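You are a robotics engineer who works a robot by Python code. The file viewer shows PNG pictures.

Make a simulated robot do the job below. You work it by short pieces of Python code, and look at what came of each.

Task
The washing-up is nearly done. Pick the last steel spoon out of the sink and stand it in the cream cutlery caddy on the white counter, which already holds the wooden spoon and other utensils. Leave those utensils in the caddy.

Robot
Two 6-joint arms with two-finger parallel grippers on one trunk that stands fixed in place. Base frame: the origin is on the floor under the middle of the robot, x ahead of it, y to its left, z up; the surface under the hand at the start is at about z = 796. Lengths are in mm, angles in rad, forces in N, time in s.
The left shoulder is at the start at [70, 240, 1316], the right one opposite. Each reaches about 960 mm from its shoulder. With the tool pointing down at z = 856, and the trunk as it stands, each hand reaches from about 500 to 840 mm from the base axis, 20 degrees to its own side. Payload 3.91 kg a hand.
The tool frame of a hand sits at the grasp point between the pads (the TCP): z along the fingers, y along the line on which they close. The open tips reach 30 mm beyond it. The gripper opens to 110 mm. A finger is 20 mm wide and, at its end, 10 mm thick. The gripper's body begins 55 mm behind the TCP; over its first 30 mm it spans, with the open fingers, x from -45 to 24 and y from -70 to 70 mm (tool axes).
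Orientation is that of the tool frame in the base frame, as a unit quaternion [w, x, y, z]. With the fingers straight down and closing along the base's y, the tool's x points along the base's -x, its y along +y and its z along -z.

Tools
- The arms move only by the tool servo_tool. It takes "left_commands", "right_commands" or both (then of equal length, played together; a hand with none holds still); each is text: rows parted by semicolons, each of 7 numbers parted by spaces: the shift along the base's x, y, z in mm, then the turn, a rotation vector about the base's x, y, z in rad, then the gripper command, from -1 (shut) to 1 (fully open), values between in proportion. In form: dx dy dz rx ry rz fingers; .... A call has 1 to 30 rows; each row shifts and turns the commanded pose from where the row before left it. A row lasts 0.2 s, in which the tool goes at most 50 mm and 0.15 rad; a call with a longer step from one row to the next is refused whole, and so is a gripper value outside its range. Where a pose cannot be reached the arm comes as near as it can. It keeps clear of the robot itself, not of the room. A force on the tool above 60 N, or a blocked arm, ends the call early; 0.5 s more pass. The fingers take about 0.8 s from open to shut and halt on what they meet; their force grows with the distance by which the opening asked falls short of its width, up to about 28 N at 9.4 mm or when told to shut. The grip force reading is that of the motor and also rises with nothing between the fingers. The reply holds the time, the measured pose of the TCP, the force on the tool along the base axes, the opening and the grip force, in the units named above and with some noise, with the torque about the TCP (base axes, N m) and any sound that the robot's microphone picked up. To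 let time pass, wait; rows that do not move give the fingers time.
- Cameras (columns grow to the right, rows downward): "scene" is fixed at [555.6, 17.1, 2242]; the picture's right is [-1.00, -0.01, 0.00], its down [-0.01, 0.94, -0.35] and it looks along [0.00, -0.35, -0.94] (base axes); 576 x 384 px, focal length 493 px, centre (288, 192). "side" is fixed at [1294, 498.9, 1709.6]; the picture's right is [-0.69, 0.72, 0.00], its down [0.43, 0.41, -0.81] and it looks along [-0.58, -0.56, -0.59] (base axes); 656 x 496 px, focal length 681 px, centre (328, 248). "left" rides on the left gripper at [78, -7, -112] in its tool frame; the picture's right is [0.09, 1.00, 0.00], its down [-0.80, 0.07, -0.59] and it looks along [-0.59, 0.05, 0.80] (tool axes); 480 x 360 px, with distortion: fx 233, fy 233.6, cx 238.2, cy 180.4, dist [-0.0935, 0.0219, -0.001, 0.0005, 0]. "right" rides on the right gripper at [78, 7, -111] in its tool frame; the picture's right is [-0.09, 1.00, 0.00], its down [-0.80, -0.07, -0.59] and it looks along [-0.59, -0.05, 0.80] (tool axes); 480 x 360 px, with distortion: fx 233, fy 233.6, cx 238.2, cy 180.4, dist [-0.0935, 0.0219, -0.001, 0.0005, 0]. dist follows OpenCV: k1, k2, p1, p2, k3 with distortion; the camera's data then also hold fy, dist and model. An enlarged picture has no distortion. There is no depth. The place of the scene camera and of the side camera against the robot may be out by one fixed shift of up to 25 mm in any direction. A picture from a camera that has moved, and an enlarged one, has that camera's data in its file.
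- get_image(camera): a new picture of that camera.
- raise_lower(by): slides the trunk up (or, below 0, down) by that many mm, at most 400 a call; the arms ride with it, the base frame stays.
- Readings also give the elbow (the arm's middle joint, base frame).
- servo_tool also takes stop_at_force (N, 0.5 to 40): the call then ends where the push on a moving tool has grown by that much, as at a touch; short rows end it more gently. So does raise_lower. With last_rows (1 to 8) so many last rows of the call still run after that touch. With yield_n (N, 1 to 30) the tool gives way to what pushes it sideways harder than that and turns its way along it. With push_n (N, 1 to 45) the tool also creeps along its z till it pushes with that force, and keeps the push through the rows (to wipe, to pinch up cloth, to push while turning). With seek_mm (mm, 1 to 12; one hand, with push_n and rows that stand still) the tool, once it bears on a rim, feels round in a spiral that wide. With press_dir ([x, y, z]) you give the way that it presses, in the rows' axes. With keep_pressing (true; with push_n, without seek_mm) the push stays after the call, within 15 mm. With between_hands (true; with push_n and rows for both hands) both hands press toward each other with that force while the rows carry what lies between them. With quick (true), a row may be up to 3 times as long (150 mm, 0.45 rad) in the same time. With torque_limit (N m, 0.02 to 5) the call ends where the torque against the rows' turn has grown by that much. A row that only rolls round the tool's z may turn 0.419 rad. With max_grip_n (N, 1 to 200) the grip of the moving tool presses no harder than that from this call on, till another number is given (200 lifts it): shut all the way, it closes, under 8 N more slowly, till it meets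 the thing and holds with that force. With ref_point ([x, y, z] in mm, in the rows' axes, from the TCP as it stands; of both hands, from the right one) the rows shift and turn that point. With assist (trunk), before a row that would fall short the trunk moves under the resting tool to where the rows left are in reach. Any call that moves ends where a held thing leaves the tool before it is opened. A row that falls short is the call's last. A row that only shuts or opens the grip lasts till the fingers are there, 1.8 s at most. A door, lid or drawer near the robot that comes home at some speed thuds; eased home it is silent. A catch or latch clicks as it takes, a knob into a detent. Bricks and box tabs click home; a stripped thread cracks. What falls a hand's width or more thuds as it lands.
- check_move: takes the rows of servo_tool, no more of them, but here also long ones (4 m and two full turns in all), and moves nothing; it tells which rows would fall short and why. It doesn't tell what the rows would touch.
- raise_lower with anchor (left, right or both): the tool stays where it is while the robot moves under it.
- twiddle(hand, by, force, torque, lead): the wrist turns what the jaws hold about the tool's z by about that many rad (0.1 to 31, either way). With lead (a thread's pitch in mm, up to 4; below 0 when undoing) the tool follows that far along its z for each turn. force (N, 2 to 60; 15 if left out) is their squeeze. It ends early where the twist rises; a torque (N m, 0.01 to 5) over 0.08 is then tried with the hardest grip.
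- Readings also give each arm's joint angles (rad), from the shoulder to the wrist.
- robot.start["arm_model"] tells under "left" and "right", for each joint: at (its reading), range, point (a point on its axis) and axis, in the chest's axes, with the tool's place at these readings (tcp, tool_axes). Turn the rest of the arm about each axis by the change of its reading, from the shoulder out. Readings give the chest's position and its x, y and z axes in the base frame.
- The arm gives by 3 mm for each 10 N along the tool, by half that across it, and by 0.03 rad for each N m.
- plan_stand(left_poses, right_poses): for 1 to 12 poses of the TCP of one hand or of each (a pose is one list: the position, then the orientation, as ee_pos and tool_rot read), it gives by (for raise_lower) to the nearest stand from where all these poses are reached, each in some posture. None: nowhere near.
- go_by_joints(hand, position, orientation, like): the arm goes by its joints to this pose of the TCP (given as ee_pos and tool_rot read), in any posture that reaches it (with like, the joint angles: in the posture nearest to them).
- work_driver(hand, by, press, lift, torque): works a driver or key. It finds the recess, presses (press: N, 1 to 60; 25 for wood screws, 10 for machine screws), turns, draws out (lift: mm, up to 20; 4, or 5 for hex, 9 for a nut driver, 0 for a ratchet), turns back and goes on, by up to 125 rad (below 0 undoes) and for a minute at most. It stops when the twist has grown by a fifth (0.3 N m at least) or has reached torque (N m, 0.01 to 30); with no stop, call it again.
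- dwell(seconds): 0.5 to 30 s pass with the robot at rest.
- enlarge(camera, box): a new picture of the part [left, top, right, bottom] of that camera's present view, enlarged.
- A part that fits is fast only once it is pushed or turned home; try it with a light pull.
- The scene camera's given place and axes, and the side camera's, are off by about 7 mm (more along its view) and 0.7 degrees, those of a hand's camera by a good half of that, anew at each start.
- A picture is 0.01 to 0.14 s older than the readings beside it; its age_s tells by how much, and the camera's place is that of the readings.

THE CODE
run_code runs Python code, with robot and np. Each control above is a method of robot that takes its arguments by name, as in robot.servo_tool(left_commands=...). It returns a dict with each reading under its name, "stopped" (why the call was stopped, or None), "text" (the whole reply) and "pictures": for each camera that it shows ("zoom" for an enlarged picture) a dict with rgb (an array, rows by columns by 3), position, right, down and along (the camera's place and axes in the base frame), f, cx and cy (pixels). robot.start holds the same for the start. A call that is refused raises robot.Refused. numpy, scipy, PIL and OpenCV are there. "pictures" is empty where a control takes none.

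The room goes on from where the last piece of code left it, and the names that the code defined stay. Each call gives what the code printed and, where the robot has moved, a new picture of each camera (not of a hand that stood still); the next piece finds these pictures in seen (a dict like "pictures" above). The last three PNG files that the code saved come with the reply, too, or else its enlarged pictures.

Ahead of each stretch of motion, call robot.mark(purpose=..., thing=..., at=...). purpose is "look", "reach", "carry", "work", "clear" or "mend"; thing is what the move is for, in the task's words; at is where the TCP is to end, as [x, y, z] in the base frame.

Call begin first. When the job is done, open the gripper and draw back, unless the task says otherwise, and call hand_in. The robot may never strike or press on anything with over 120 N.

Request:
begin()

```text
The code runs in /workdir/runs/start0.
clock: 0.0
left_ee_pos: [725.3, 239.4, 929.8]
left_tool_rot: [0.0, 0.0, 1.0, 0.001]
left_wrist_force: [0.1, -0.2, 0.5]
left_ft_torque: [0.0, 0.05, -0.01]
left_opening: 110.0
left_grip_force: 0.0
left_joint angles: [0.773, 0.0, 0.0, 1.094, 0.0, -1.866, 0.0]
left_elbow: [371.8, 237.3, 1040.2]
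right_ee_pos: [396.9, -438.5, 1025.7]
right_tool_rot: [-0.001, -0.001, 1.0, 0.001]
right_wrist_force: [0.6, 0.2, 0.6]
right_ft_torque: [0.0, 0.0, -0.01]
right_opening: 110.3
right_grip_force: 0.0
right_joint angles: [-0.576, 2.014, 0.0, 2.19, 1.539, -0.859, 0.763]
right_elbow: [182.8, -611.5, 1451.5]
trunk travel left (down, up): [-811.0, 129.0]
chest position: [4.6, -1.4, 1315.6]
chest axes: [[1.0, 0.0002, -0.0031], [-0.0002, 1.0, 0.0013], [0.0031, -0.0013, 1.0]]
at 0 s; pictures: scene, right, left, side
```

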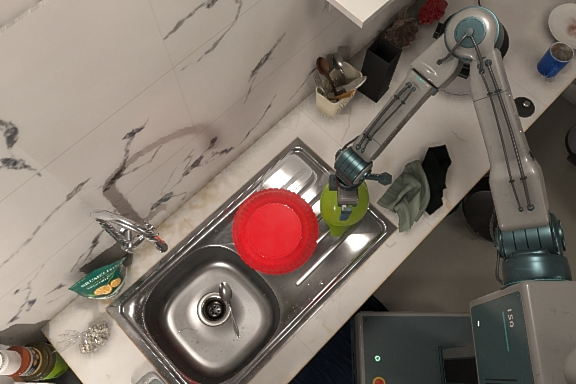

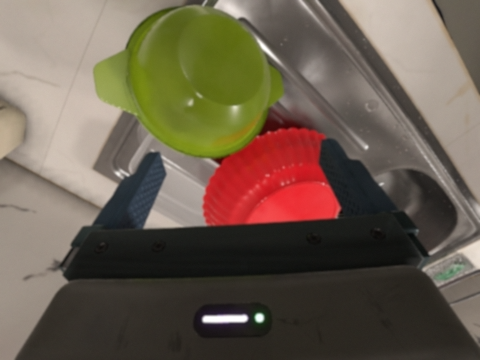

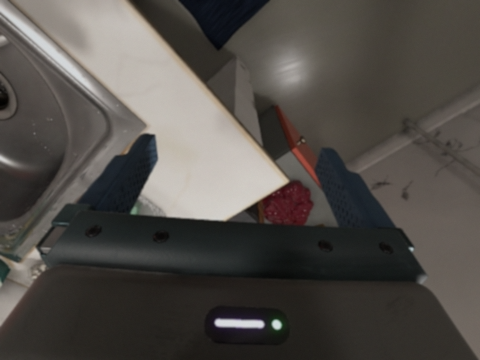

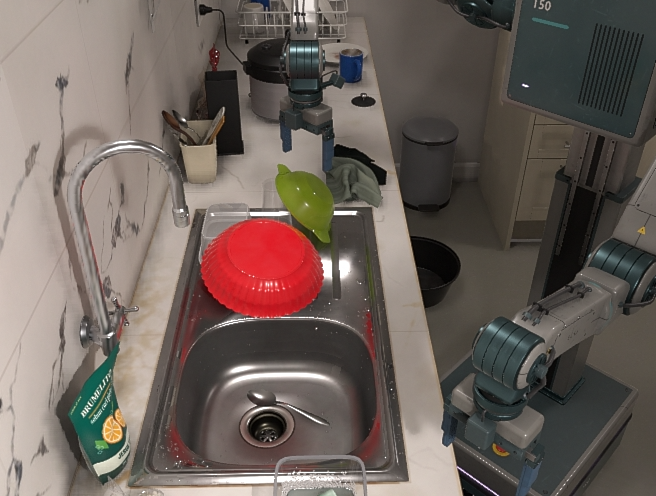

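```python
import json
print(robot.start.keys())
print(json.dumps(robot.start['arm_model'],default=str))
for k,v in robot.start['pictures'].items():
    print(k,{a:b for a,b in v.items() if a!='rgb'})
z1=robot.enlarge(camera='scene',box=[180,265,276,355])
z2=robot.enlarge(camera='side',box=[225,365,345,455])
for z in (z1,z2):
    print(z['text'],{a:b for a,b in z['pictures']['zoom'].items() if a!='rgb'})
```

```text
dict_keys(['stopped', 'text', 'clock', 'left_ee_pos', 'left_tool_rot', 'left_wrist_force', 'left_ft_torque', 'left_opening', 'left_grip_force', 'left_joint angles', 'left_elbow', 'right_ee_pos', 'right_tool_rot', 'right_wrist_force', 'right_ft_torque', 'right_opening', 'right_grip_force', 'right_joint angles', 'right_elbow', 'trunk travel left (down, up)', 'chest position', 'chest axes', 'pictures', 'arm_model'])
{"left": {"at": [0.7737, 0.00017, 0.0, 1.0938, 0.00017, -1.86523, 0.00035], "range": [[-1.15192, 2.96706], [-0.40143, 2.56563], [0.0, 0.0], [0.03491, 2.51327], [-2.86234, 2.86234], [-2.00713, 2.00713], [-3.00197, 3.00197]], "point": [[65.9, 167.5, 0.7], [65.9, 241.7, 0.6], [152.2, 241.6, -87.1], [367.6, 241.4, -277.8], [483.6, 241.4, -262.9], [717.5, 241.5, -190.6], [717.7, 241.4, -245.6]], "axis": [[0.0, -1.0, 0.0013], [0.7132, 0.0009, 0.7009], [0.0, 0.0, 0.0], [0.0001, -1.0, 0.0012], [-0.9554, -0.0004, -0.2952], [0.0, -1.0, 0.0013], [-0.0053, 0.0013, 1.0]], "slides": [false, false, false, false, false, false, false], "tcp": [718.5, 241.3, -380.6], "tool_axes": [[-1.0, -0.0004, -0.0053], [-0.0004, 1.0, -0.0013], [0.0053, -0.0013, -1.0]]}, "right": {"at": [-0.57631, 2.01428, 0.0, 2.18969, 1.53903, -0.85835, 0.76323], "range": [[-1.15192, 2.96706], [-0.40143, 2.56563], [0.0, 0.0], [0.03491, 2.51327], [-2.86234, 2.86234], [-2.00713, 2.00713], [-3.00197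, 3.00197]], "point": [[65.9, -164.1, 1.1], [65.9, -238.3, 1.2], [94.6, -349.4, 45.7], [178.1, -608.5, 138.6], [255.0, -562.9, 63.2], [389.5, -434.9, -96.3], [389.7, -434.9, -151.3]], "axis": [[0.0, -1.0, 0.0013], [-0.8402, 0.0007, 0.5423], [0.0, 0.0, 0.0], [0.4898, 0.43, 0.7584], [0.5494, 0.5232, -0.6515], [0.6922, -0.7217, 0.0041], [0.0049, -0.0009, -1.0]], "slides": [false, false, false, false, false, false, false], "tcp": [390.4, -435.0, -286.3], "tool_axes": [[-1.0, -0.0012, -0.0049], [-0.0012, 1.0, -0.0009], [0.0049, -0.0009, -1.0]]}}
scene {'position': array([ 555.6,   17.1, 2242. ]), 'right': array([-1.    , -0.0085,  0.    ]), 'down': array([-0.008 ,  0.9384, -0.3454]), 'along': array([ 0.0029, -0.3454, -0.9385]), 'f': 493.2, 'cx': 288.0, 'cy': 192.0, 'age_s': 0.048}
right {'position': array([ 319. , -431. , 1135.4]), 'right': array([0.0873, 0.9961, 0.0024]), 'down': array([ 0.8005, -0.0716,  0.5951]), 'along': array([ 0.593 , -0.0501, -0.8037]), 'f': 233.0, 'cx': 238.2, 'cy': 180.4, 'fy': 233.6, 'dist': array([-0.0935,  0.0219, -0.001 ,  0.0005,  0.    ]), 'model': 'radial', 'age_s': 0.045}
left {'position': array([ 646.4,  233.9, 1041.8]), 'right': array([-0.0874,  0.9962,  0.0018]), 'down': array([0.8014, 0.0694, 0.594 ]), 'along': array([ 0.5917,  0.0534, -0.8044]), 'f': 233.0, 'cx': 238.2, 'cy': 180.4, 'fy': 233.6, 'dist': array([-0.0935,  0.0219, -0.001 ,  0.0005,  0.    ]), 'model': 'radial', 'age_s': 0.033}
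side {'position': array([1294. ,  498.9, 1709.6]), 'right': array([-0.6891,  0.7247,  0.    ]), 'down': array([ 0.4284,  0.4074, -0.8065]), 'along': array([-0.5845, -0.5558, -0.5912]), 'f': 681.4, 'cx': 328.0, 'cy': 248.0, 'age_s': 0.085}
4.27 times; it has an f, cx and cy of its own {'position': array([ 555.6,   17.1, 2242. ]), 'right': array([-1.    , -0.0085,  0.    ]), 'down': array([-0.008 ,  0.9384, -0.3454]), 'along': array([ 0.0029, -0.3454, -0.9385]), 'f': 2104.3, 'cx': 544.0, 'cy': -311.5, 'age_s': 0.048}
5.47 times; it has an f, cx and cy of its own {'position': array([1294. ,  498.9, 1709.6]), 'right': array([-0.6891,  0.7247,  0.    ]), 'down': array([ 0.4284,  0.4074, -0.8065]), 'along': array([-0.5845, -0.5558, -0.5912]), 'f': 3724.8, 'cx': 563.1, 'cy': -637.6, 'age_s': 0.085}
at 0 s; pictures: 002_zoom.png, 003_zoom.png
```

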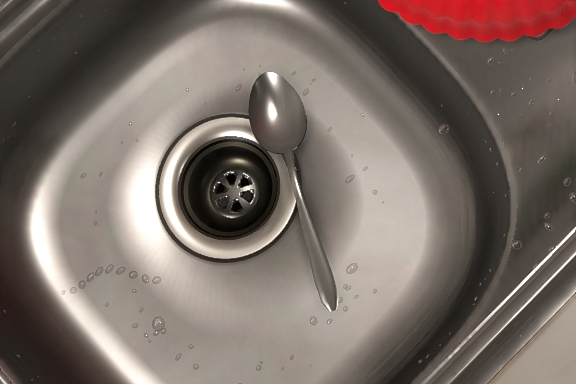

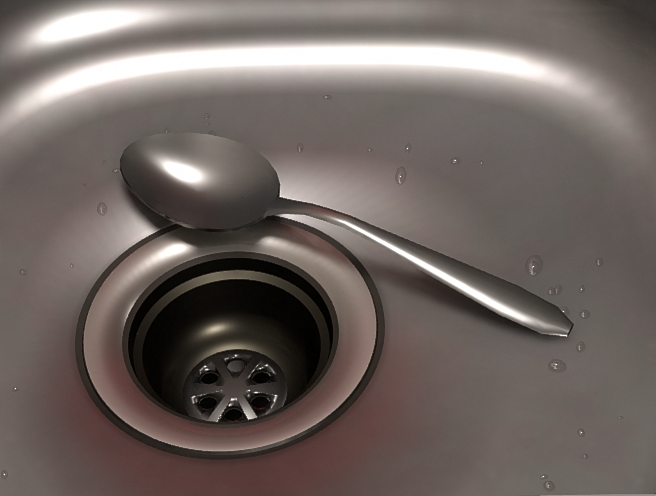

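```python
z3=robot.enlarge(camera='scene',box=[290,45,386,125])
z4=robot.enlarge(camera='side',box=[145,100,255,190])
z5=robot.enlarge(camera='scene',box=[270,0,450,130])
for z in (z3,z4,z5):
    print(z['text'],{a:b for a,b in z['pictures']['zoom'].items() if a!='rgb'})
```

```text
4.80 times; it has an f, cx and cy of its own {'position': array([ 555.6,   17.1, 2242. ]), 'right': array([-1.    , -0.0085,  0.    ]), 'down': array([-0.008 ,  0.9384, -0.3454]), 'along': array([ 0.0029, -0.3454, -0.9385]), 'f': 2367.3, 'cx': 48.0, 'cy': 705.6, 'age_s': 0.048}
5.51 times; it has an f, cx and cy of its own {'position': array([1294. ,  498.9, 1709.6]), 'right': array([-0.6891,  0.7247,  0.    ]), 'down': array([ 0.4284,  0.4074, -0.8065]), 'along': array([-0.5845, -0.5558, -0.5912]), 'f': 3755.1, 'cx': 1033.4, 'cy': 815.6, 'age_s': 0.085}
2.95 times; it has an f, cx and cy of its own {'position': array([ 555.6,   17.1, 2242. ]), 'right': array([-1.    , -0.0085,  0.    ]), 'down': array([-0.008 ,  0.9384, -0.3454]), 'along': array([ 0.0029, -0.3454, -0.9385]), 'f': 1456.8, 'cx': 75.3, 'cy': 567.1, 'age_s': 0.048}
at 0 s; pictures: 004_zoom.png, 005_zoom.png, 006_zoom.png
```

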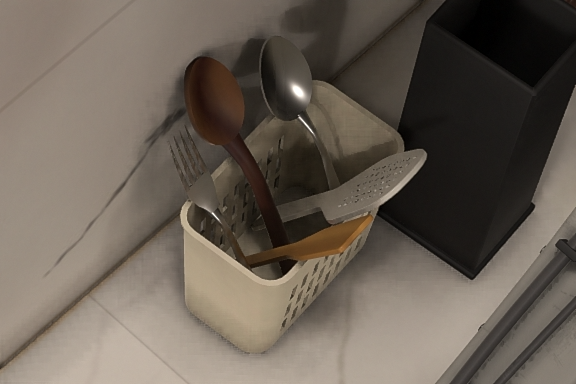

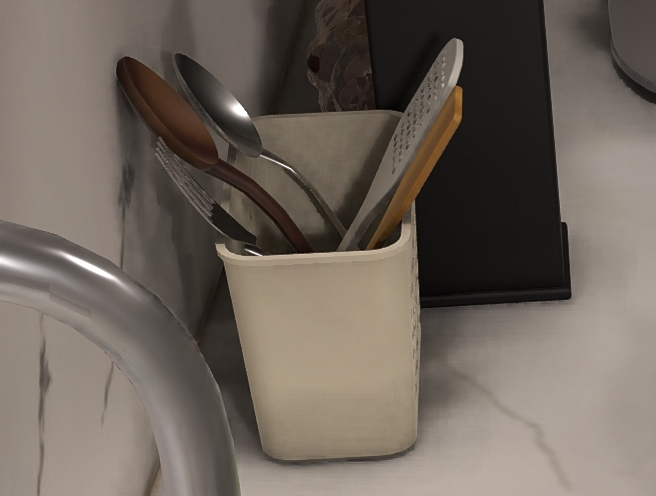

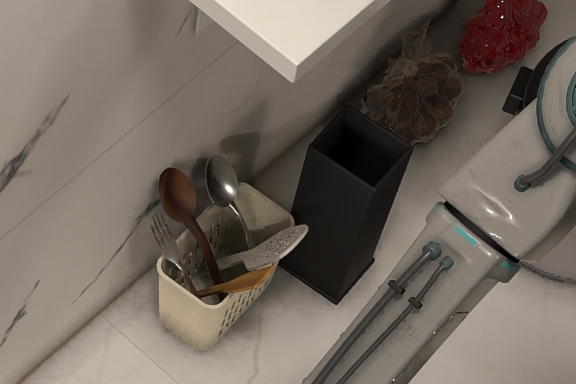

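```python
import cv2
from PIL import Image
from scipy.spatial.transform import Rotation as Rot
np.set_printoptions(precision=3,suppress=True)
def P(z): 
    return z['pictures']['zoom'] if 'pictures' in z else z
def ray(c,u,v):
    c=P(c)
    if 'dist' in c and c.get('dist') is not None:
        K=np.array([[c['f'],0,c['cx']],[0,c['fy'],c['cy']],[0,0,1]])
        x,y=cv2.undistortPointsIter(np.array([[[u,v]]],float),K,np.array(c['dist']),None,None,(3,100,1e-9))[0,0]
    else:
        x=(u-c['cx'])/c['f'];y=(v-c['cy'])/c.get('fy',c['f'])
    d=c['right']*x+c['down']*y+c['along']
    return np.array(c['position']),d/np.linalg.norm(d)
def tri(*obs):
    A=np.zeros((3,3));b=np.zeros(3);rs=[]
    for c,u,v in obs:
        o,d=ray(c,u,v);M=np.eye(3)-np.outer(d,d);A+=M;b+=M@o;rs.append((o,M))
    p=np.linalg.solve(A,b)
    return p,[round(float(np.linalg.norm(M@(p-o))),1) for o,M in rs]
def onz(c,u,v,z):
    o,d=ray(c,u,v);return o+d*(z-o[2])/d[2]
def proj(c,p):
    c=P(c);q=np.array(p,float)-c['position']
    x,y=q@c['right']/(q@c['along']),q@c['down']/(q@c['along'])
    if 'dist' in c and c.get('dist') is not None:
        k1,k2,p1,p2,k3=c['dist'];r2=x*x+y*y;s=1+k1*r2+k2*r2*r2
        x,y=x*s+2*p1*x*y+p2*(r2+2*x*x),y*s+p1*(r2+2*y*y)+2*p2*x*y
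    return np.array([c['cx']+c['f']*x,c['cy']+c.get('fy',c['f'])*y])
S=robot.start['pictures']
for n,a,b in [('tip',(268,71),(120,160)),('neck',(288,152),(279,205)),('end',(333,310),(571,330)),('drainC',(233,192),(235,392)),('flangeC',(228,188),(230,336)),('drop',(352,268),(534,265)),('drop2',(350,179),(402,175)),('drop3',(313,321),(556,366))]:
    print(n,tri((z1,*a),(z2,*b)))
for n,a,b in [('wood tip',(200,57),(122,58)),('steel tip',(274,37),(178,53)),('steel neck',(301,116),(262,153)),('slot tip',(424,152),(458,39)),('spat',(375,216),(460,88)),('fork',(178,130),(157,143)),('rimNL',(183,212),(219,248)),('rimNR',(280,285),(408,245)),('rimFR',(402,143),(403,113)),('rimFL',(318,81),(240,119))]:
    print(n,tri((z3,*a),(z4,*b)))
z6=robot.enlarge(camera='side',box=[255,80,375,180])
z7=robot.enlarge(camera='scene',box=[305,150,401,246])
z8=robot.enlarge(camera='side',box=[430,385,570,496])
```

```text
tip (array([ 754.389, -243.843,  697.866]), [8.8, 8.8])
neck (array([ 735.045, -183.12 ,  706.393]), [10.2, 10.2])
end (array([699.605, -75.26 , 698.841]), [9.3, 9.3])
drainC (array([ 779.152, -159.869,  665.559]), [9.7, 9.7])
flangeC (array([ 778.926, -159.627,  695.024]), [9.2, 9.2])
drop (array([ 687.469, -104.199,  697.993]), [9.2, 9.2])
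drop2 (array([ 691.032, -165.954,  698.799]), [9.4, 9.4])
drop3 (array([713.665, -68.163, 698.651]), [8.8, 8.8])
wood tip (array([ 462.433, -861.298, 1000.532]), [9.7, 9.7])
steel tip (array([ 413.355, -893.526,  976.385]), [10.1, 10.1])
steel neck (array([ 391.952, -868.741,  926.589]), [10.2, 10.2])
slot tip (array([ 322.322, -804.869,  981.147]), [11.5, 11.5])
spat (array([ 355.665, -759.983,  982.047]), [9.7, 9.7])
fork (array([ 474.964, -824.146,  976.309]), [10.0, 10.0])
rimNL (array([ 470.604, -792.344,  934.137]), [9.1, 9.1])
rimNR (array([ 409.011, -739.92 ,  931.511]), [10.7, 10.7])
rimFR (array([ 327.96 , -844.185,  932.793]), [10.7, 10.7])
rimFL (array([ 381.964, -894.567,  931.071]), [8.0, 8.0])
at 0 s; pictures: 007_zoom.png, 008_zoom.png, 009_zoom.png
```

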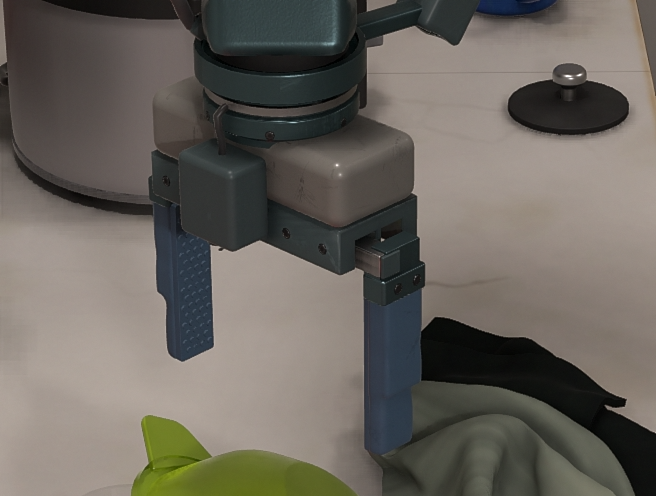

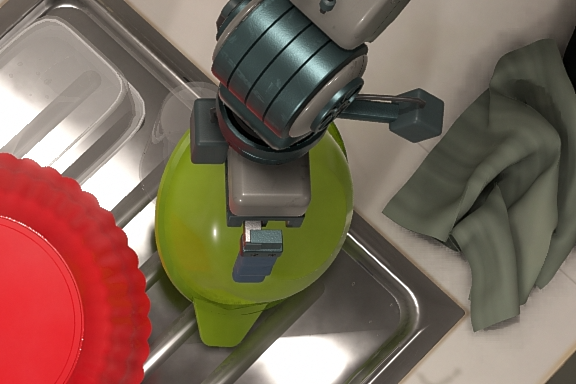

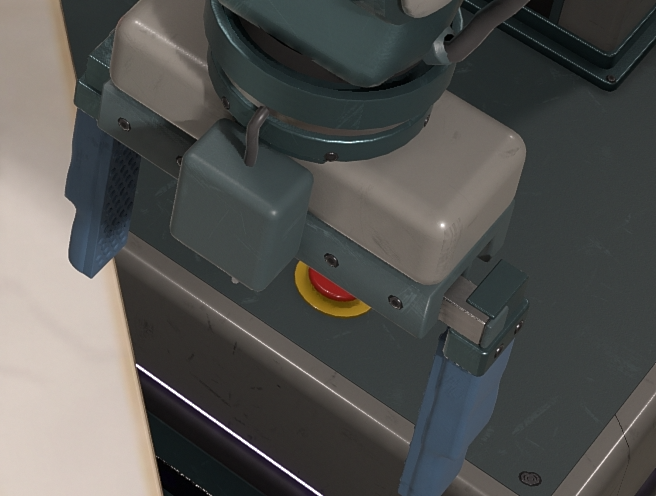

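```python
def R_of(q): return Rot.from_quat([q[1],q[2],q[3],q[0]]).as_matrix()
def q_of(R):
    q=Rot.from_matrix(R).as_quat(); return [q[3],q[0],q[1],q[2]]
def draw_box(img,c,p,R,lo,hi,col,s=1):
    pts={}
    for i in range(8):
        l=np.array([hi[k] if (i>>k)&1 else lo[k] for k in range(3)],float)
        pts[i]=proj(c,np.array(p)+R@l)*s
    for i in range(8):
        for k in range(3):
            j=i^(1<<k)
            if j>i: cv2.line(img,tuple(int(round(x)) for x in pts[i]),tuple(int(round(x)) for x in pts[j]),col,1,cv2.LINE_AA)
st=robot.start
for nm,z,h in (('a',z6,'right'),('b',z7,'right'),('c',z8,'left')):
    img=cv2.resize(P(z)['rgb'].copy(),None,fx=2,fy=2,interpolation=cv2.INTER_CUBIC)
    p=st[h+'_ee_pos'];R=R_of(st[h+'_tool_rot'])
    draw_box(img,z,p,R,(-10,55,0),(10,65,30),(255,255,0),2)
    draw_box(img,z,p,R,(-10,-65,0),(10,-55,30),(255,255,0),2)
    Image.fromarray(img).save(f'ov_{nm}.png')
```

```text
at 0 s; pictures: ov_a.png, ov_b.png, ov_c.png
```

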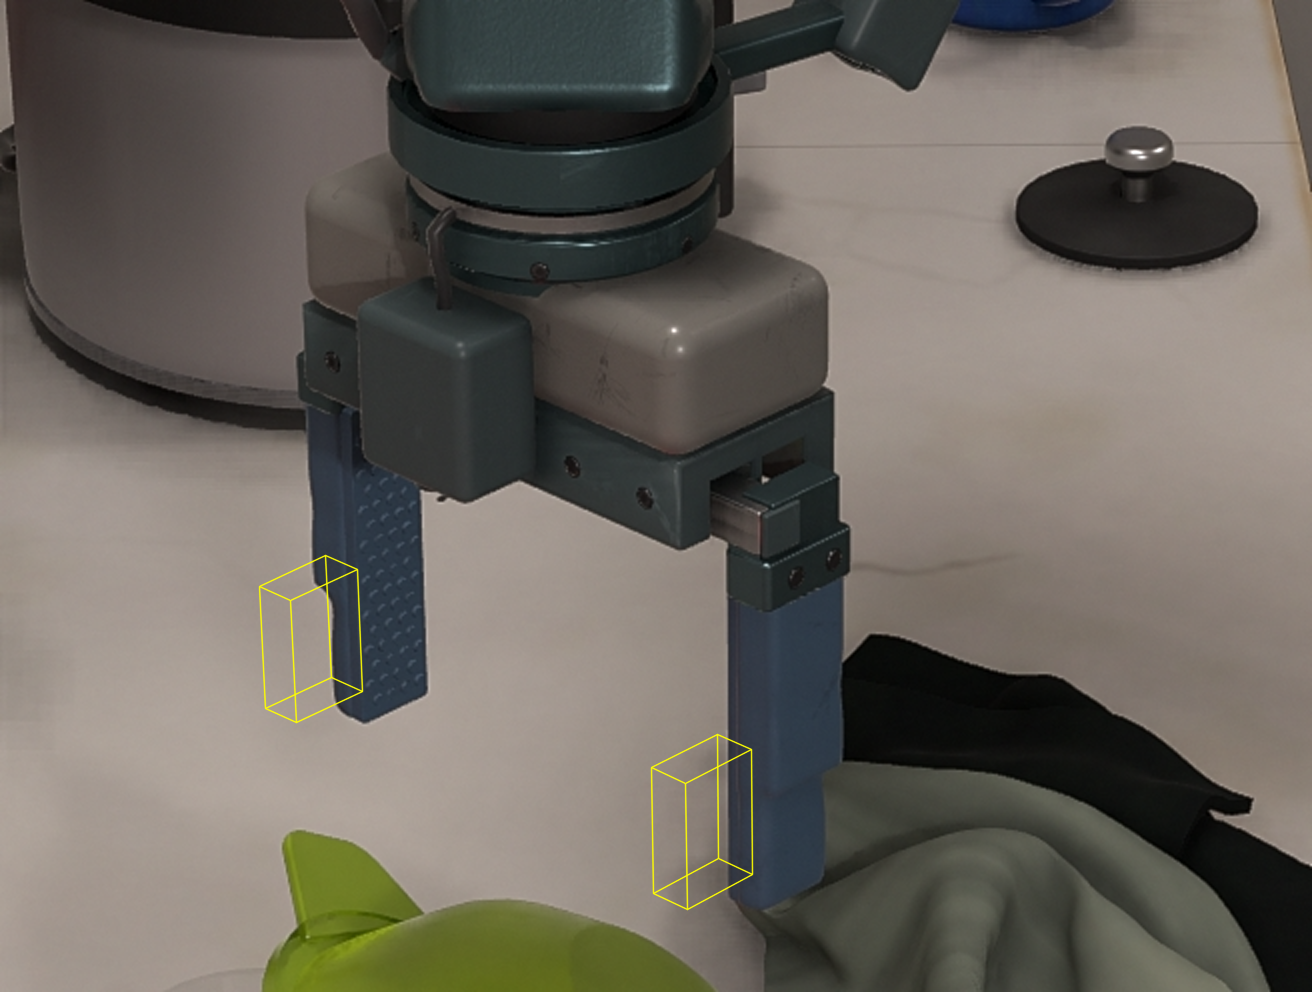

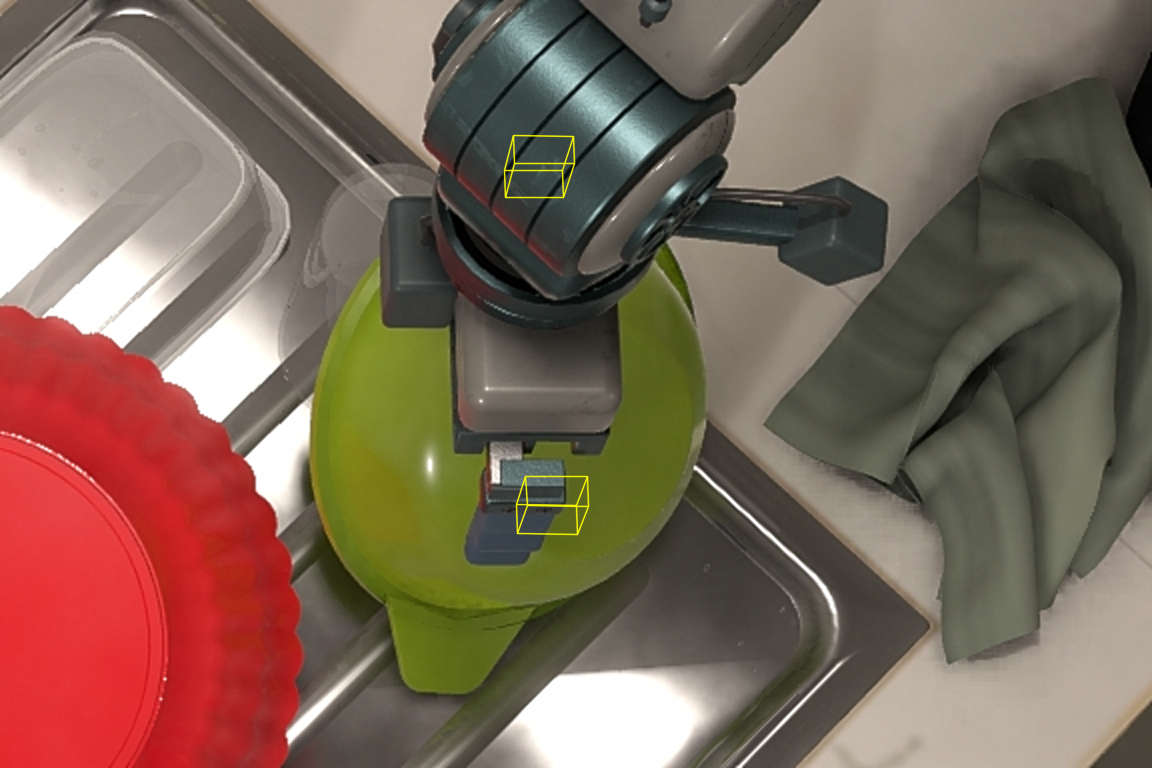

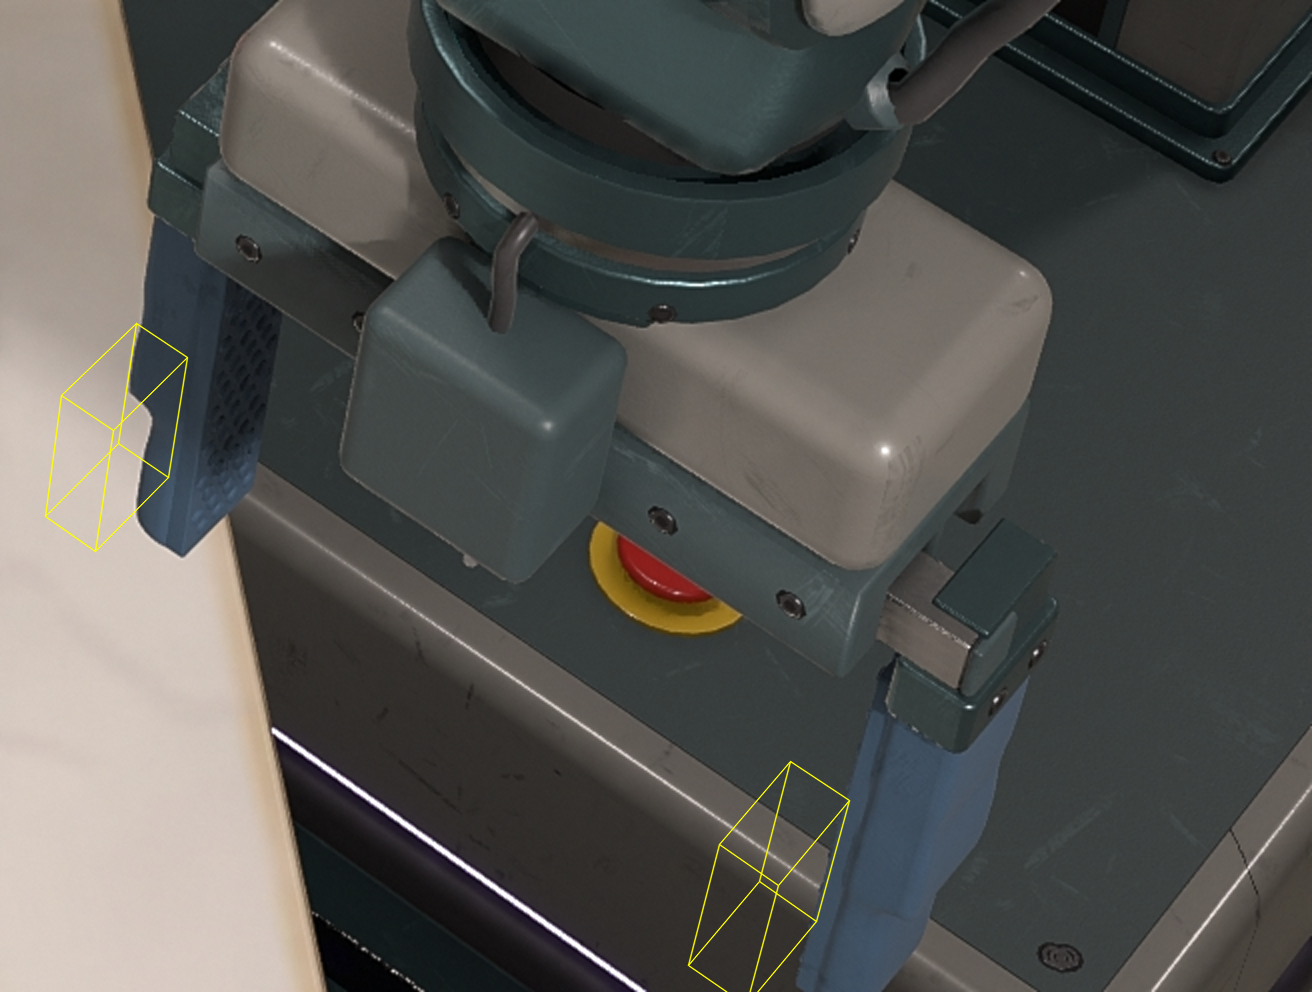

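```python
z9=robot.enlarge(camera='scene',box=[270,125,420,245])
z10=robot.enlarge(camera='side',box=[175,180,395,330])
Image.fromarray(cv2.resize(S['right']['rgb'],None,fx=3,fy=3,interpolation=cv2.INTER_CUBIC)).save('r0.png')
Image.fromarray(cv2.resize(P(z9)['rgb'],None,fx=2,fy=2,interpolation=cv2.INTER_CUBIC)).save('z9.png')
Image.fromarray(cv2.resize(P(z10)['rgb'],None,fx=2,fy=2,interpolation=cv2.INTER_CUBIC)).save('z10.png')
```

```text
at 0 s; pictures: r0.png, z9.png, z10.png
```

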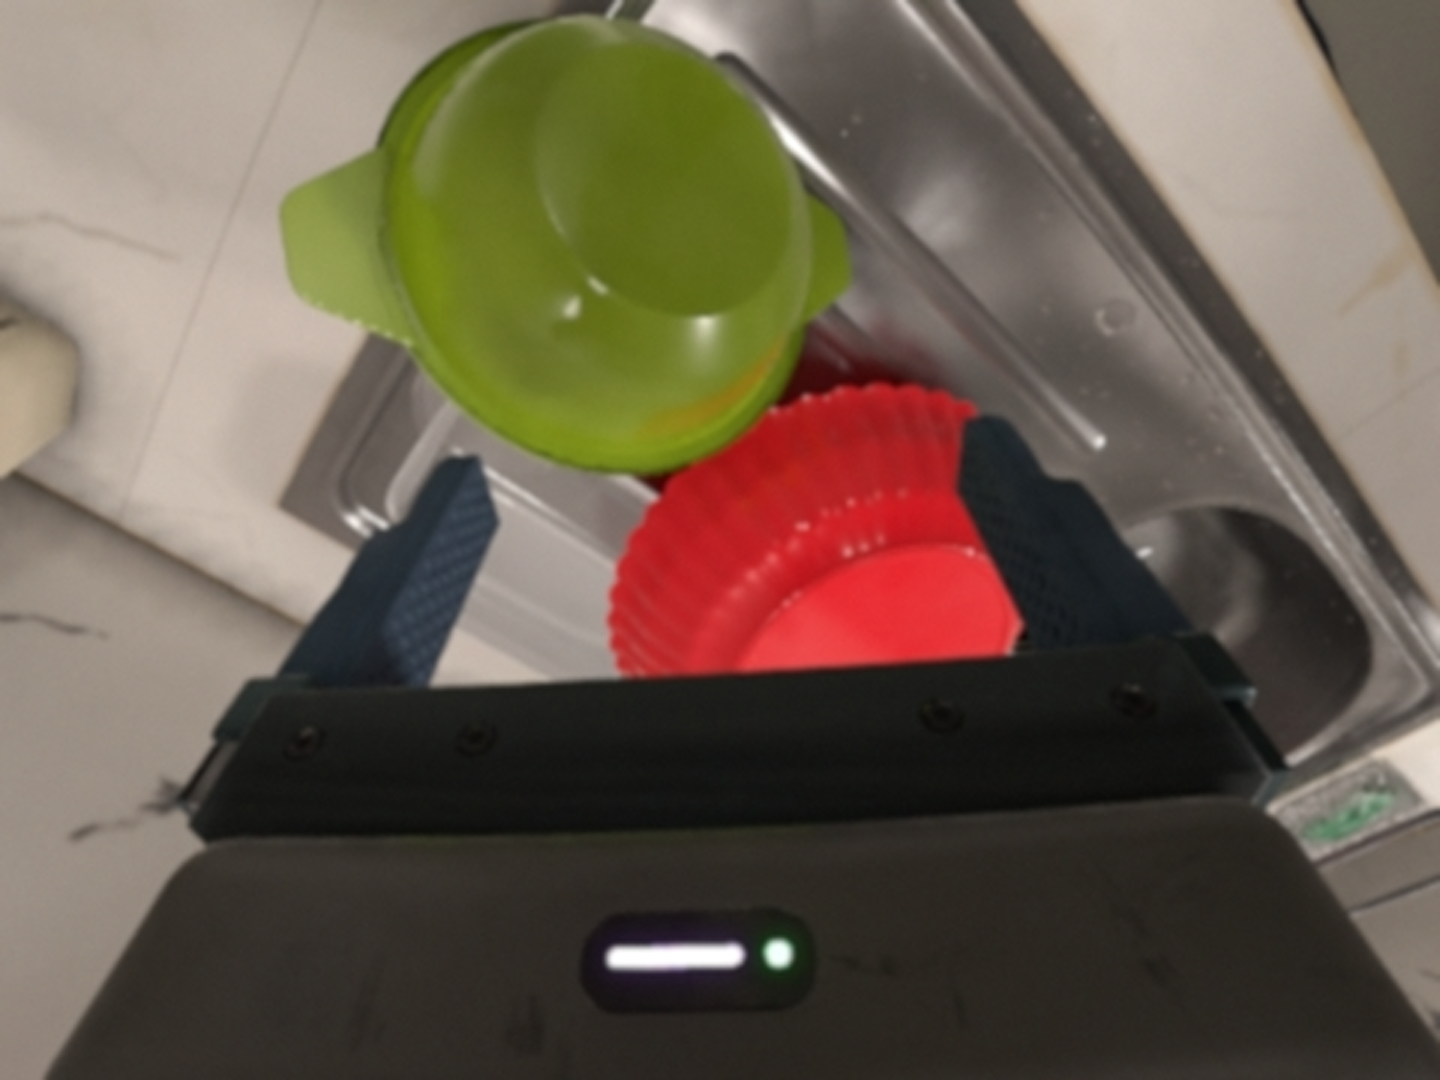

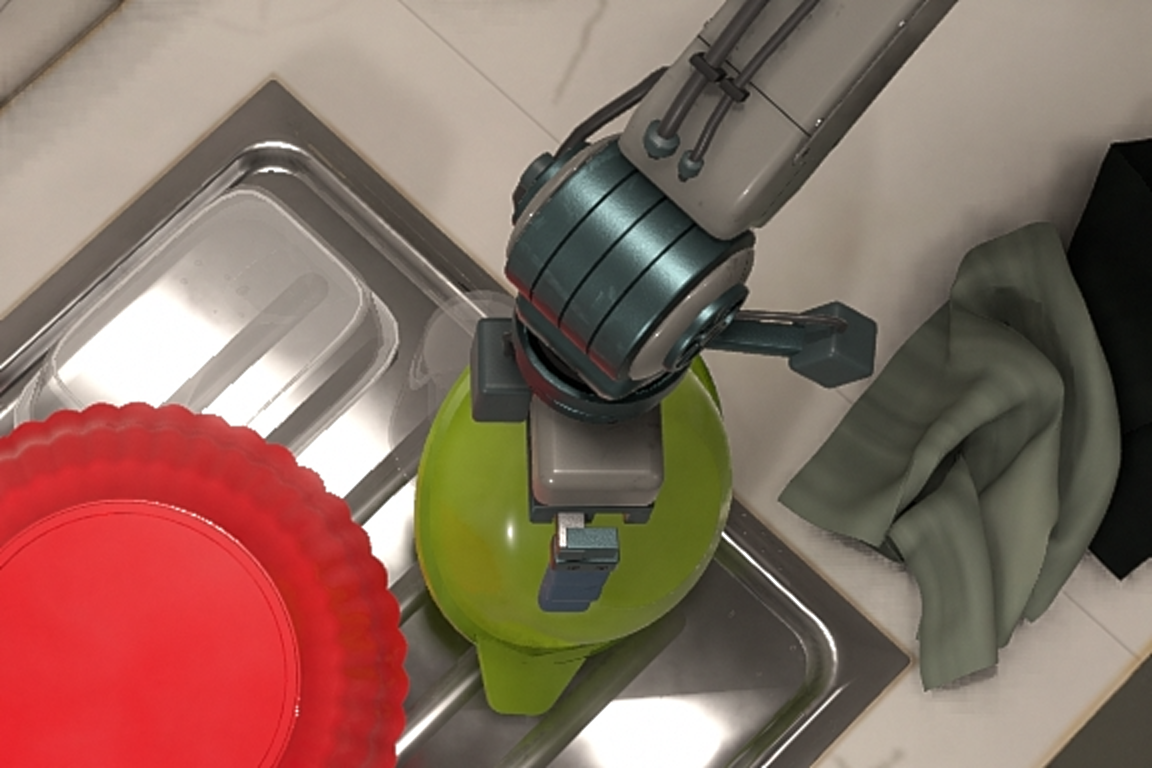

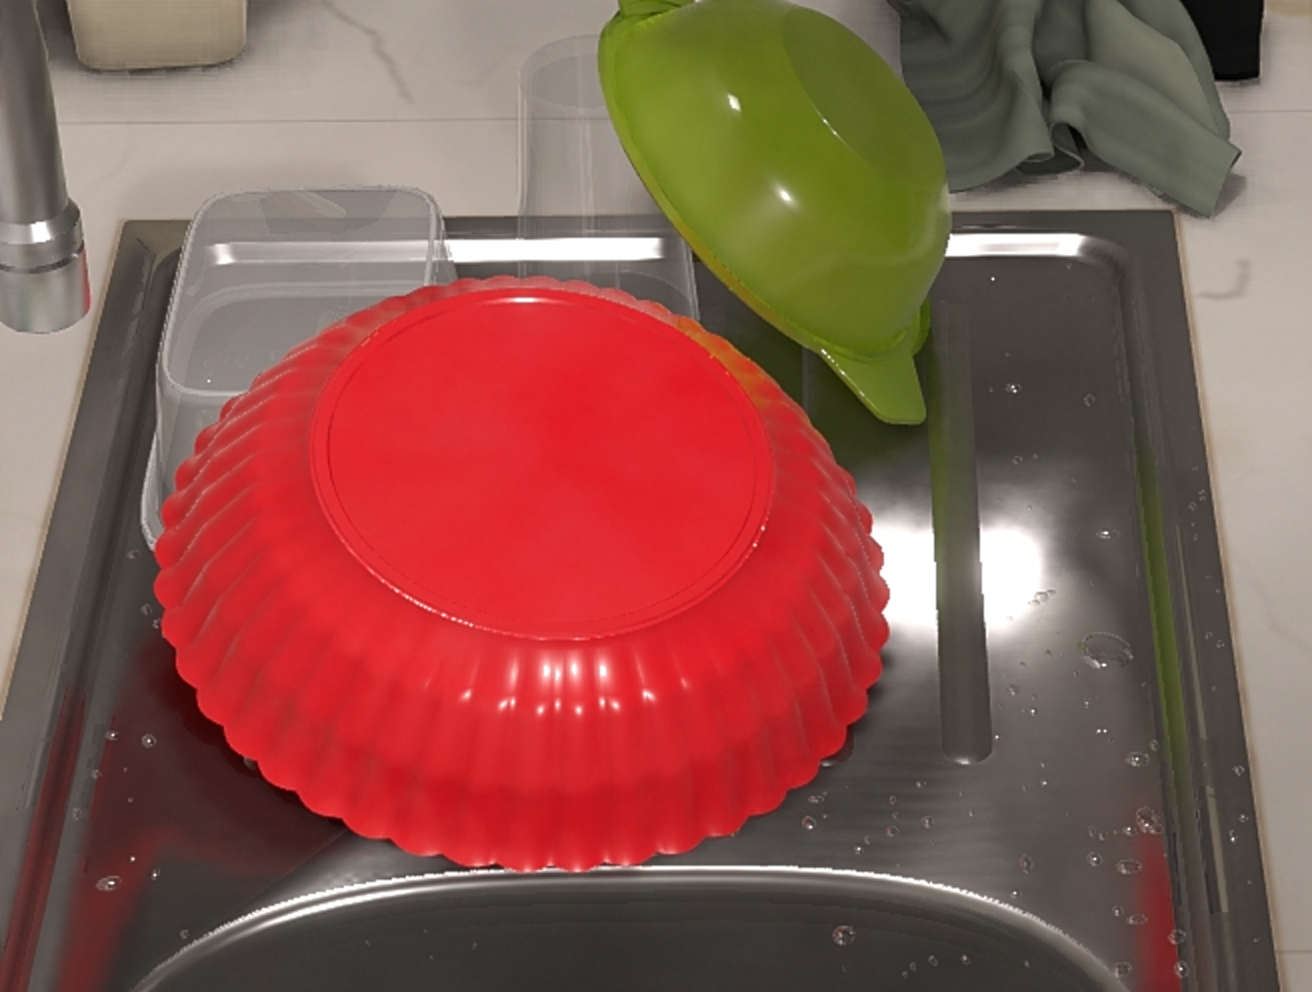

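```python
z11=robot.enlarge(camera='scene',box=[60,195,260,345])
z12=robot.enlarge(camera='side',box=[40,125,260,365])
z13=robot.enlarge(camera='side',box=[110,300,430,496])
for n,z in (('z11',z11),('z12',z12),('z13',z13)):
    Image.fromarray(cv2.resize(P(z)['rgb'],None,fx=2,fy=2,interpolation=cv2.INTER_CUBIC)).save(n+'.png')
```

```text
at 0 s; pictures: z11.png, z12.png, z13.png
```

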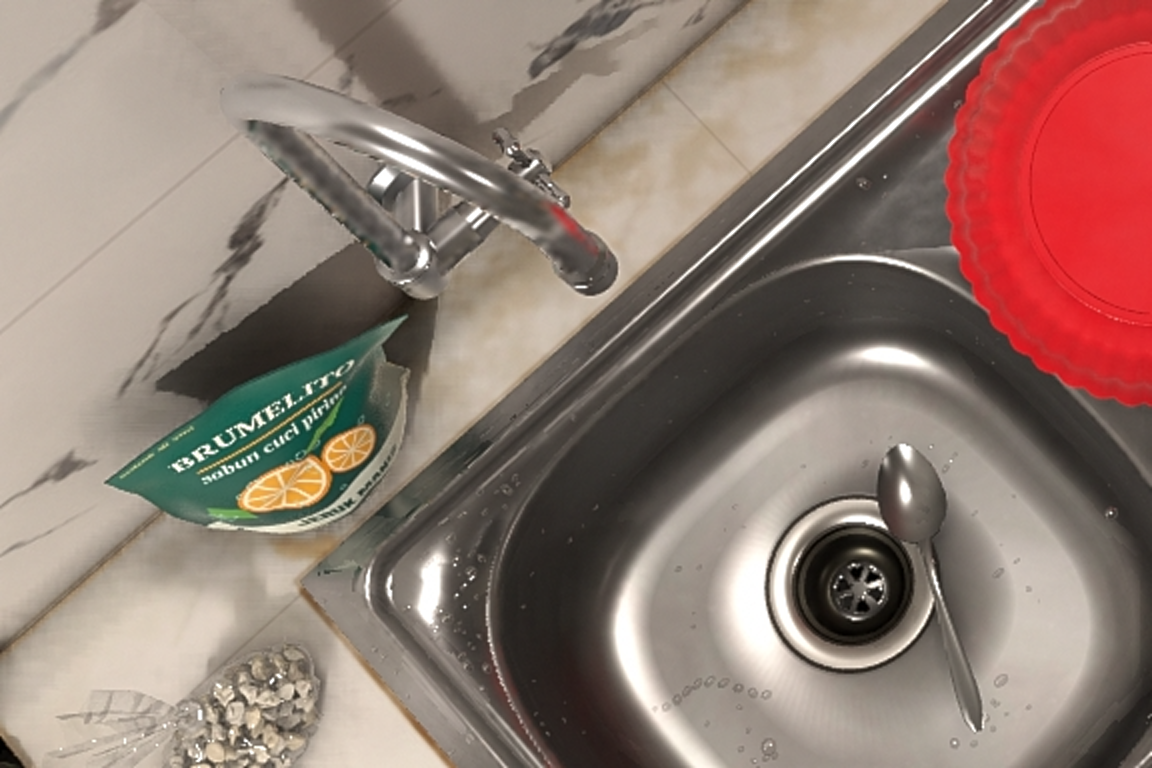

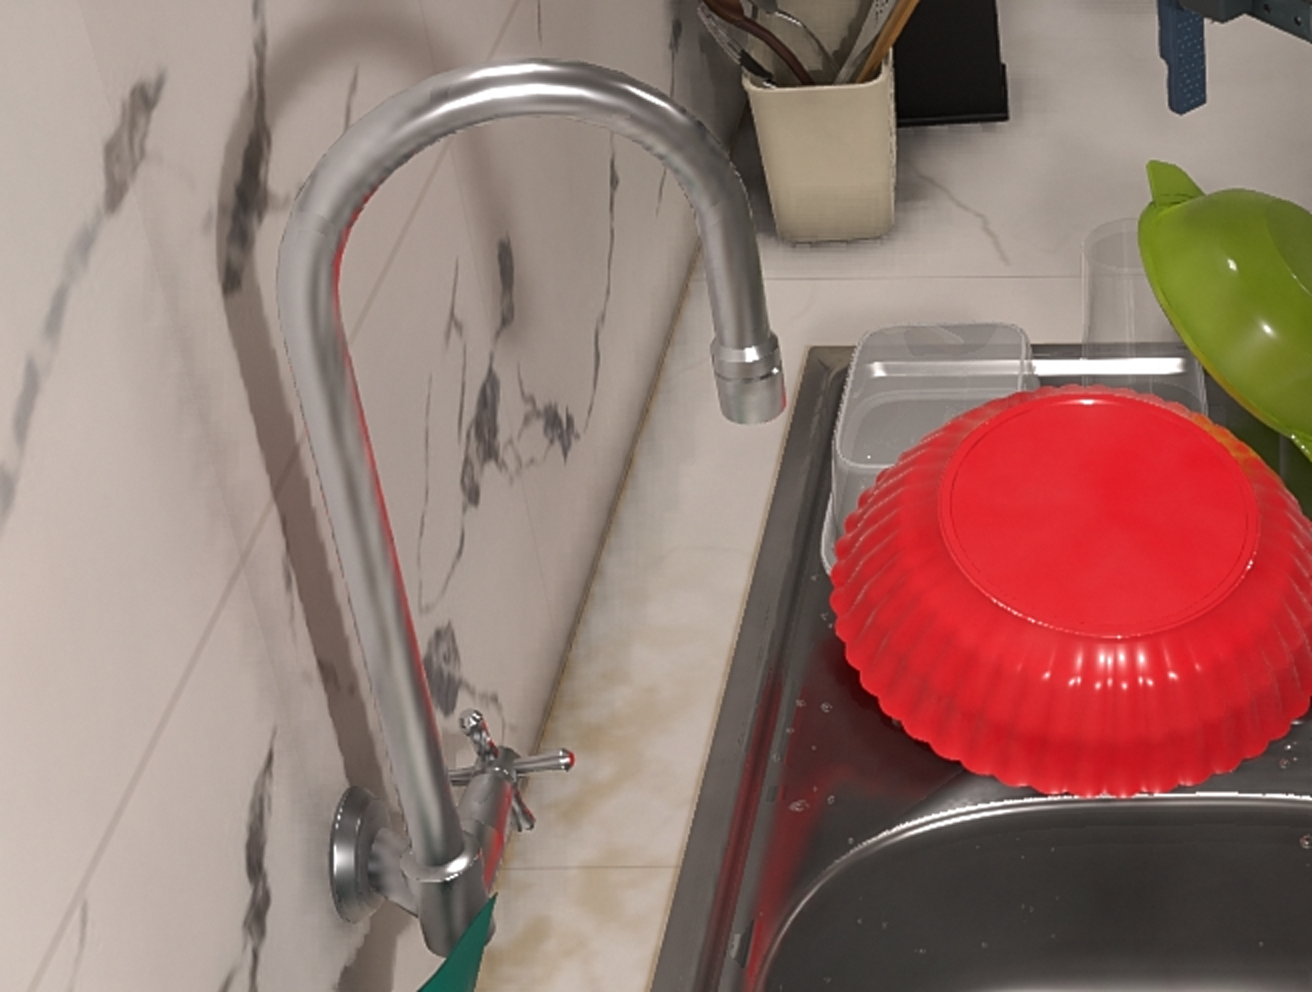

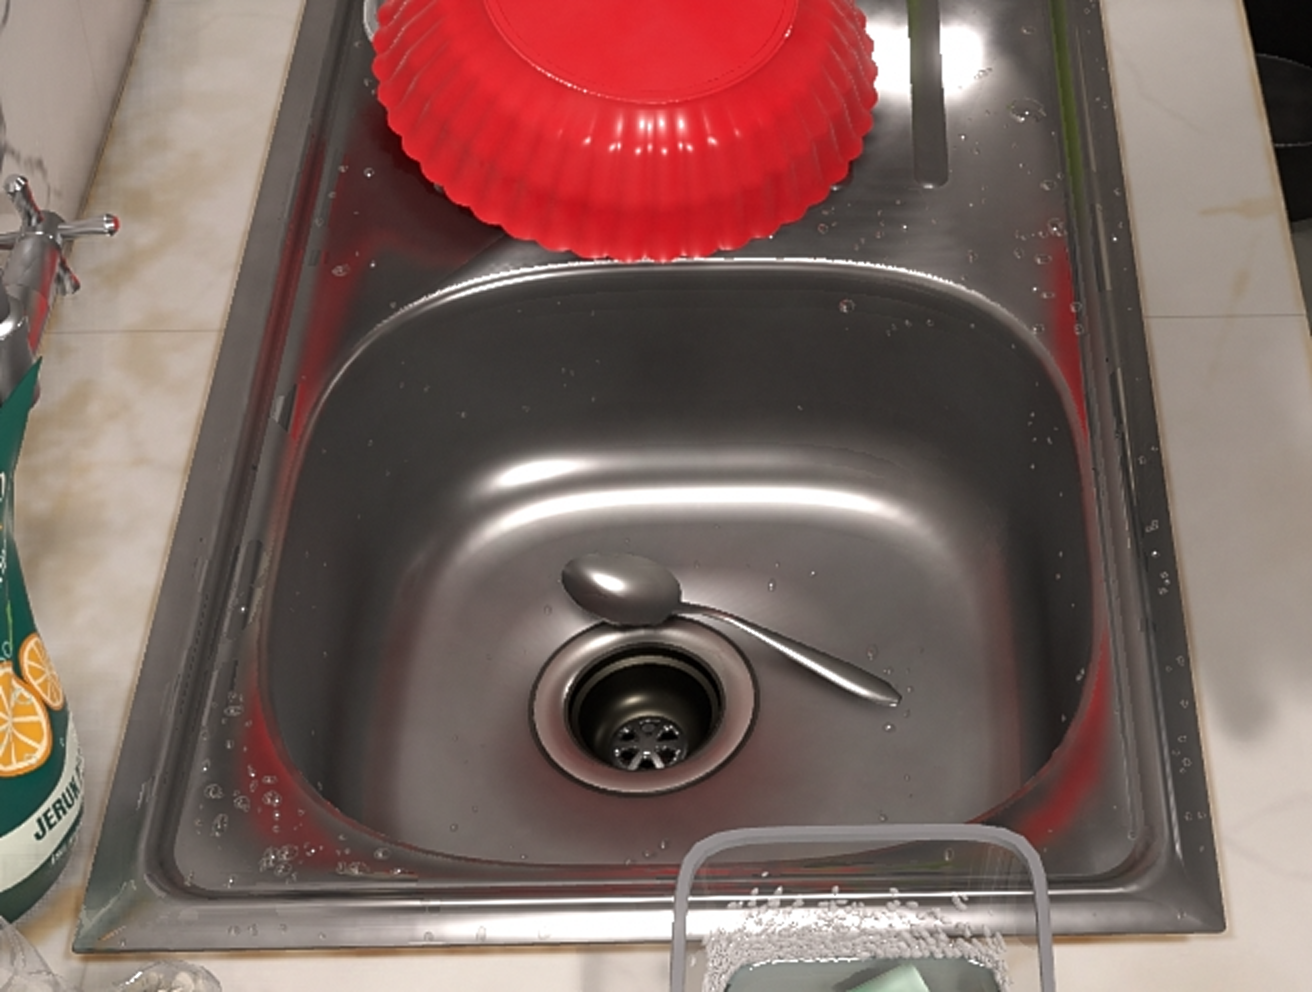

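```python
from scipy.optimize import least_squares
pR,RR=np.array(st['right_ee_pos']),R_of(st['right_tool_rot'])
pL,RL=np.array(st['left_ee_pos']),R_of(st['left_tool_rot'])
known=[('side',z6,365/2,724/2,pR+RR@[-10,-55,30]),('side',z6,428/2,694/2,pR+RR@[10,-55,30]),('side',z6,729/2,897/2,pR+RR@[-10,55,30]),('side',z6,824/2,879/2,pR+RR@[10,65,30]),
('scene',z7,464/2,564/2,pR+RR@[-10,65,30]),('scene',z7,525/2,565/2,pR+RR@[10,65,30]),
('side',z8,182/2,558/2,pL+RL@[-10,-55,30]),('side',z8,254/2,487/2,pL+RL@[10,-55,30]),('side',z8,796/2,982/2,pL+RL@[-10,55,30]),
('right',S['right'],480/3,456/3,pR+RR@[10,-55,30]),('right',S['right'],500/3,521/3,pR+RR@[-10,-55,30]),('right',S['right'],966/3,420/3,pR+RR@[10,55,30]),('right',S['right'],957/3,490/3,pR+RR@[-10,55,30])]
ties={
'tip':[('scene',z1,268,71),('side',z2,120,160)],
'neck':[('scene',z1,288,152),('side',z2,279,205)],
'end':[('scene',z1,333,310),('side',z2,571,330)],
'drainC':[('scene',z1,233,192),('side',z2,235,392)],
'd1':[('scene',z1,352,268),('side',z2,534,265)],
'd2':[('scene',z1,350,179),('side',z2,402,175)],
'd3':[('scene',z1,313,321),('side',z2,556,366)],
'wood':[('scene',z3,200,57),('side',z4,122,58)],
'stip':[('scene',z3,274,37),('side',z4,178,53)],
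'sneck':[('scene',z3,301,116),('side',z4,262,153)],
'spat':[('scene',z3,375,216),('side',z4,460,88)],
'cFL':[('scene',z9,273/2,77/2),('side',z10,123/2,220/2),('right',S['right'],277/3,505/3)],
'cFR':[('scene',z9,909/2,660/2),('side',z10,1173/2,210/2)],
'cNL':[('scene',z11,300/2,582/2),('side',z13,73/2,951/2)],
'cNR':[('side',z13,1225/2,931/2),('left',S['left'],146,124)],
'pouch':[('scene',z11,407/2,316/2),('side',z13,40/2,357/2)],
'gtab':[('scene',z9,492/2,712/2),('side',z10,882/2,420/2),('right',S['right'],850/3,280/3)],
'cloth':[('scene',z9,925/2,691/2),('side',z10,1211/2,217/2)],
'wallj':[('scene',z3,90,294),('side',z12,688/2,281/2),('right',S['right'],122/3,522/3)],
}
cams=['scene','side','right','left']
def corr(c,x):
    c=dict(P(c));Rm=Rot.from_rotvec(x[3:6]).as_matrix()
    c['position']=np.array(c['position'])+x[:3]
    for k in ('right','down','along'): c[k]=Rm@c[k]
    return c
names=list(ties)
def unpack(x):
    sh=x[24:27]
    cx={k:x[6*i:6*i+6].copy() for i,k in enumerate(cams)}
    for k in ('scene','side'): cx[k][:3]+=sh
    return cx,x[27:].reshape(-1,3)
def rres(c,u,v,p):
    o,d=ray(c,u,v);q=p-o;return q-d*(q@d)
def f(x):
    cx,pts=unpack(x);r=[]
    for k,c,u,v,p in known: r+=list(rres(corr(c,cx[k]),u,v,p)/1.0)
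    for n,p in zip(names,pts):
        for k,c,u,v in ties[n]: r+=list(rres(corr(c,cx[k]),u,v,p)/(1.0 if k in('scene','side') else 1.5))
    zc=[pts[names.index(n)][2] for n in('cFL','cFR','cNL','cNR')]
    r+=[(z-np.mean(zc))/0.5 for z in zc]+[(np.mean(zc)-797)/2]
    for i,k in enumerate(cams):
        s=1 if i<2 else .55
        r+=list(x[6*i:6*i+3]/(5*s))+list(x[6*i+3:6*i+6]/(0.009*s))
    r+=list(x[24:27]/12)
    return np.array(r)
x0=np.concatenate([np.zeros(27)]+[tri(*[(c,u,v) for k,c,u,v in ties[n]])[0] for n in names])
sol=least_squares(f,x0,x_scale='jac')
CX,pts=unpack(sol.x)
print(sol.cost,np.abs(sol.fun).max());print(CX)
for n,p in zip(names,pts):print(n,p)
sc=lambda z:corr(z,CX['scene']); sd=lambda z:corr(z,CX['side'])
for n,a,b in [('slot tip',(424,152),(458,39)),('fork',(178,130),(157,143)),('rimNL',(183,212),(219,248)),('rimNR',(280,285),(408,245)),('rimFR',(402,143),(403,113)),('rimFL',(318,81),(240,119))]:
    print(n,tri((sc(z3),*a),(sd(z4),*b)))
print('spout',tri((sc(z11),596/2,272/2),(sd(z12),753/2,408/2)))
print('tapbase',tri((sc(z11),405/2,258/2),(sd(z12),440/2,860/2)))
```

```text
16.101864025513727 1.8495462702376313
{'scene': array([ -0.82 , -11.692,   4.81 ,   0.002,   0.012,  -0.003]), 'side': array([ 5.704, -9.754, -4.936, -0.002,  0.001,  0.003]), 'right': array([-5.086, -0.639,  0.33 , -0.008,  0.004, -0.004]), 'left': array([ 0.268, -0.262,  0.222, -0.   , -0.   , -0.   ])}
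tip [ 743.996 -265.467  672.144]
neck [ 724.257 -203.583  680.942]
end [687.952 -93.63  673.503]
drainC [ 768.874 -180.003  638.71 ]
d1 [ 675.609 -123.126  672.705]
d2 [ 679.311 -186.087  673.453]
d3 [702.286 -86.387 673.268]
wood [ 448.614 -895.831  981.48 ]
stip [ 398.116 -929.297  956.661]
sneck [ 375.79  -904.206  905.79 ]
spat [ 339.369 -792.604  963.158]
cFL [ 510.2   -715.232  799.645]
cFR [ 206.791 -409.695  799.595]
cNL [1059.417 -163.525  799.627]
cNR [756.418 140.178 799.556]
pouch [ 966.125 -279.157  961.799]
gtab [ 408.604 -379.791  812.625]
cloth [ 200.587 -394.32   800.317]
wallj [ 513.875 -830.336  797.661]
slot tip (array([ 305.06, -838.95,  961.94]), [1.7, 1.7])
fork (array([ 461.247, -857.822,  956.787]), [0.3, 0.3])
rimNL (array([ 456.473, -825.369,  913.821]), [0.8, 0.8])
rimNR (array([ 393.472, -772.077,  911.328]), [0.9, 0.9])
rimFR (array([ 310.339, -879.378,  912.295]), [0.6, 0.6])
rimFL (array([ 365.646, -930.544,  910.466]), [2.2, 2.2])
spout (array([ 831.855, -264.796, 1123.383]), [1.0, 1.0])
tapbase (array([ 970.724, -309.702,  962.153]), [0.6, 0.6])
at 0 s; pictures: none, as the robot has not moved
```

```python
z14=robot.enlarge(camera='scene',box=[294,50,390,114])
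z15=robot.enlarge(camera='side',box=[145,103,255,186])
def up(z,n,s=2.5,g=0.7):
    im=P(z)['rgb'].astype(float)/255
    im=(im**g*255).astype(np.uint8)
    im=cv2.resize(im,None,fx=s,fy=s,interpolation=cv2.INTER_CUBIC)
    if n: Image.fromarray(im).save(n+'.png')
    return im
up(z14,'z14',2.5);up(z15,'z15',2)
z16=robot.enlarge(camera='side',box=[120,0,400,210]);up(z16,'z16',2,0.9);
```

```text
at 0 s; pictures: z14.png, z15.png, z16.png
```

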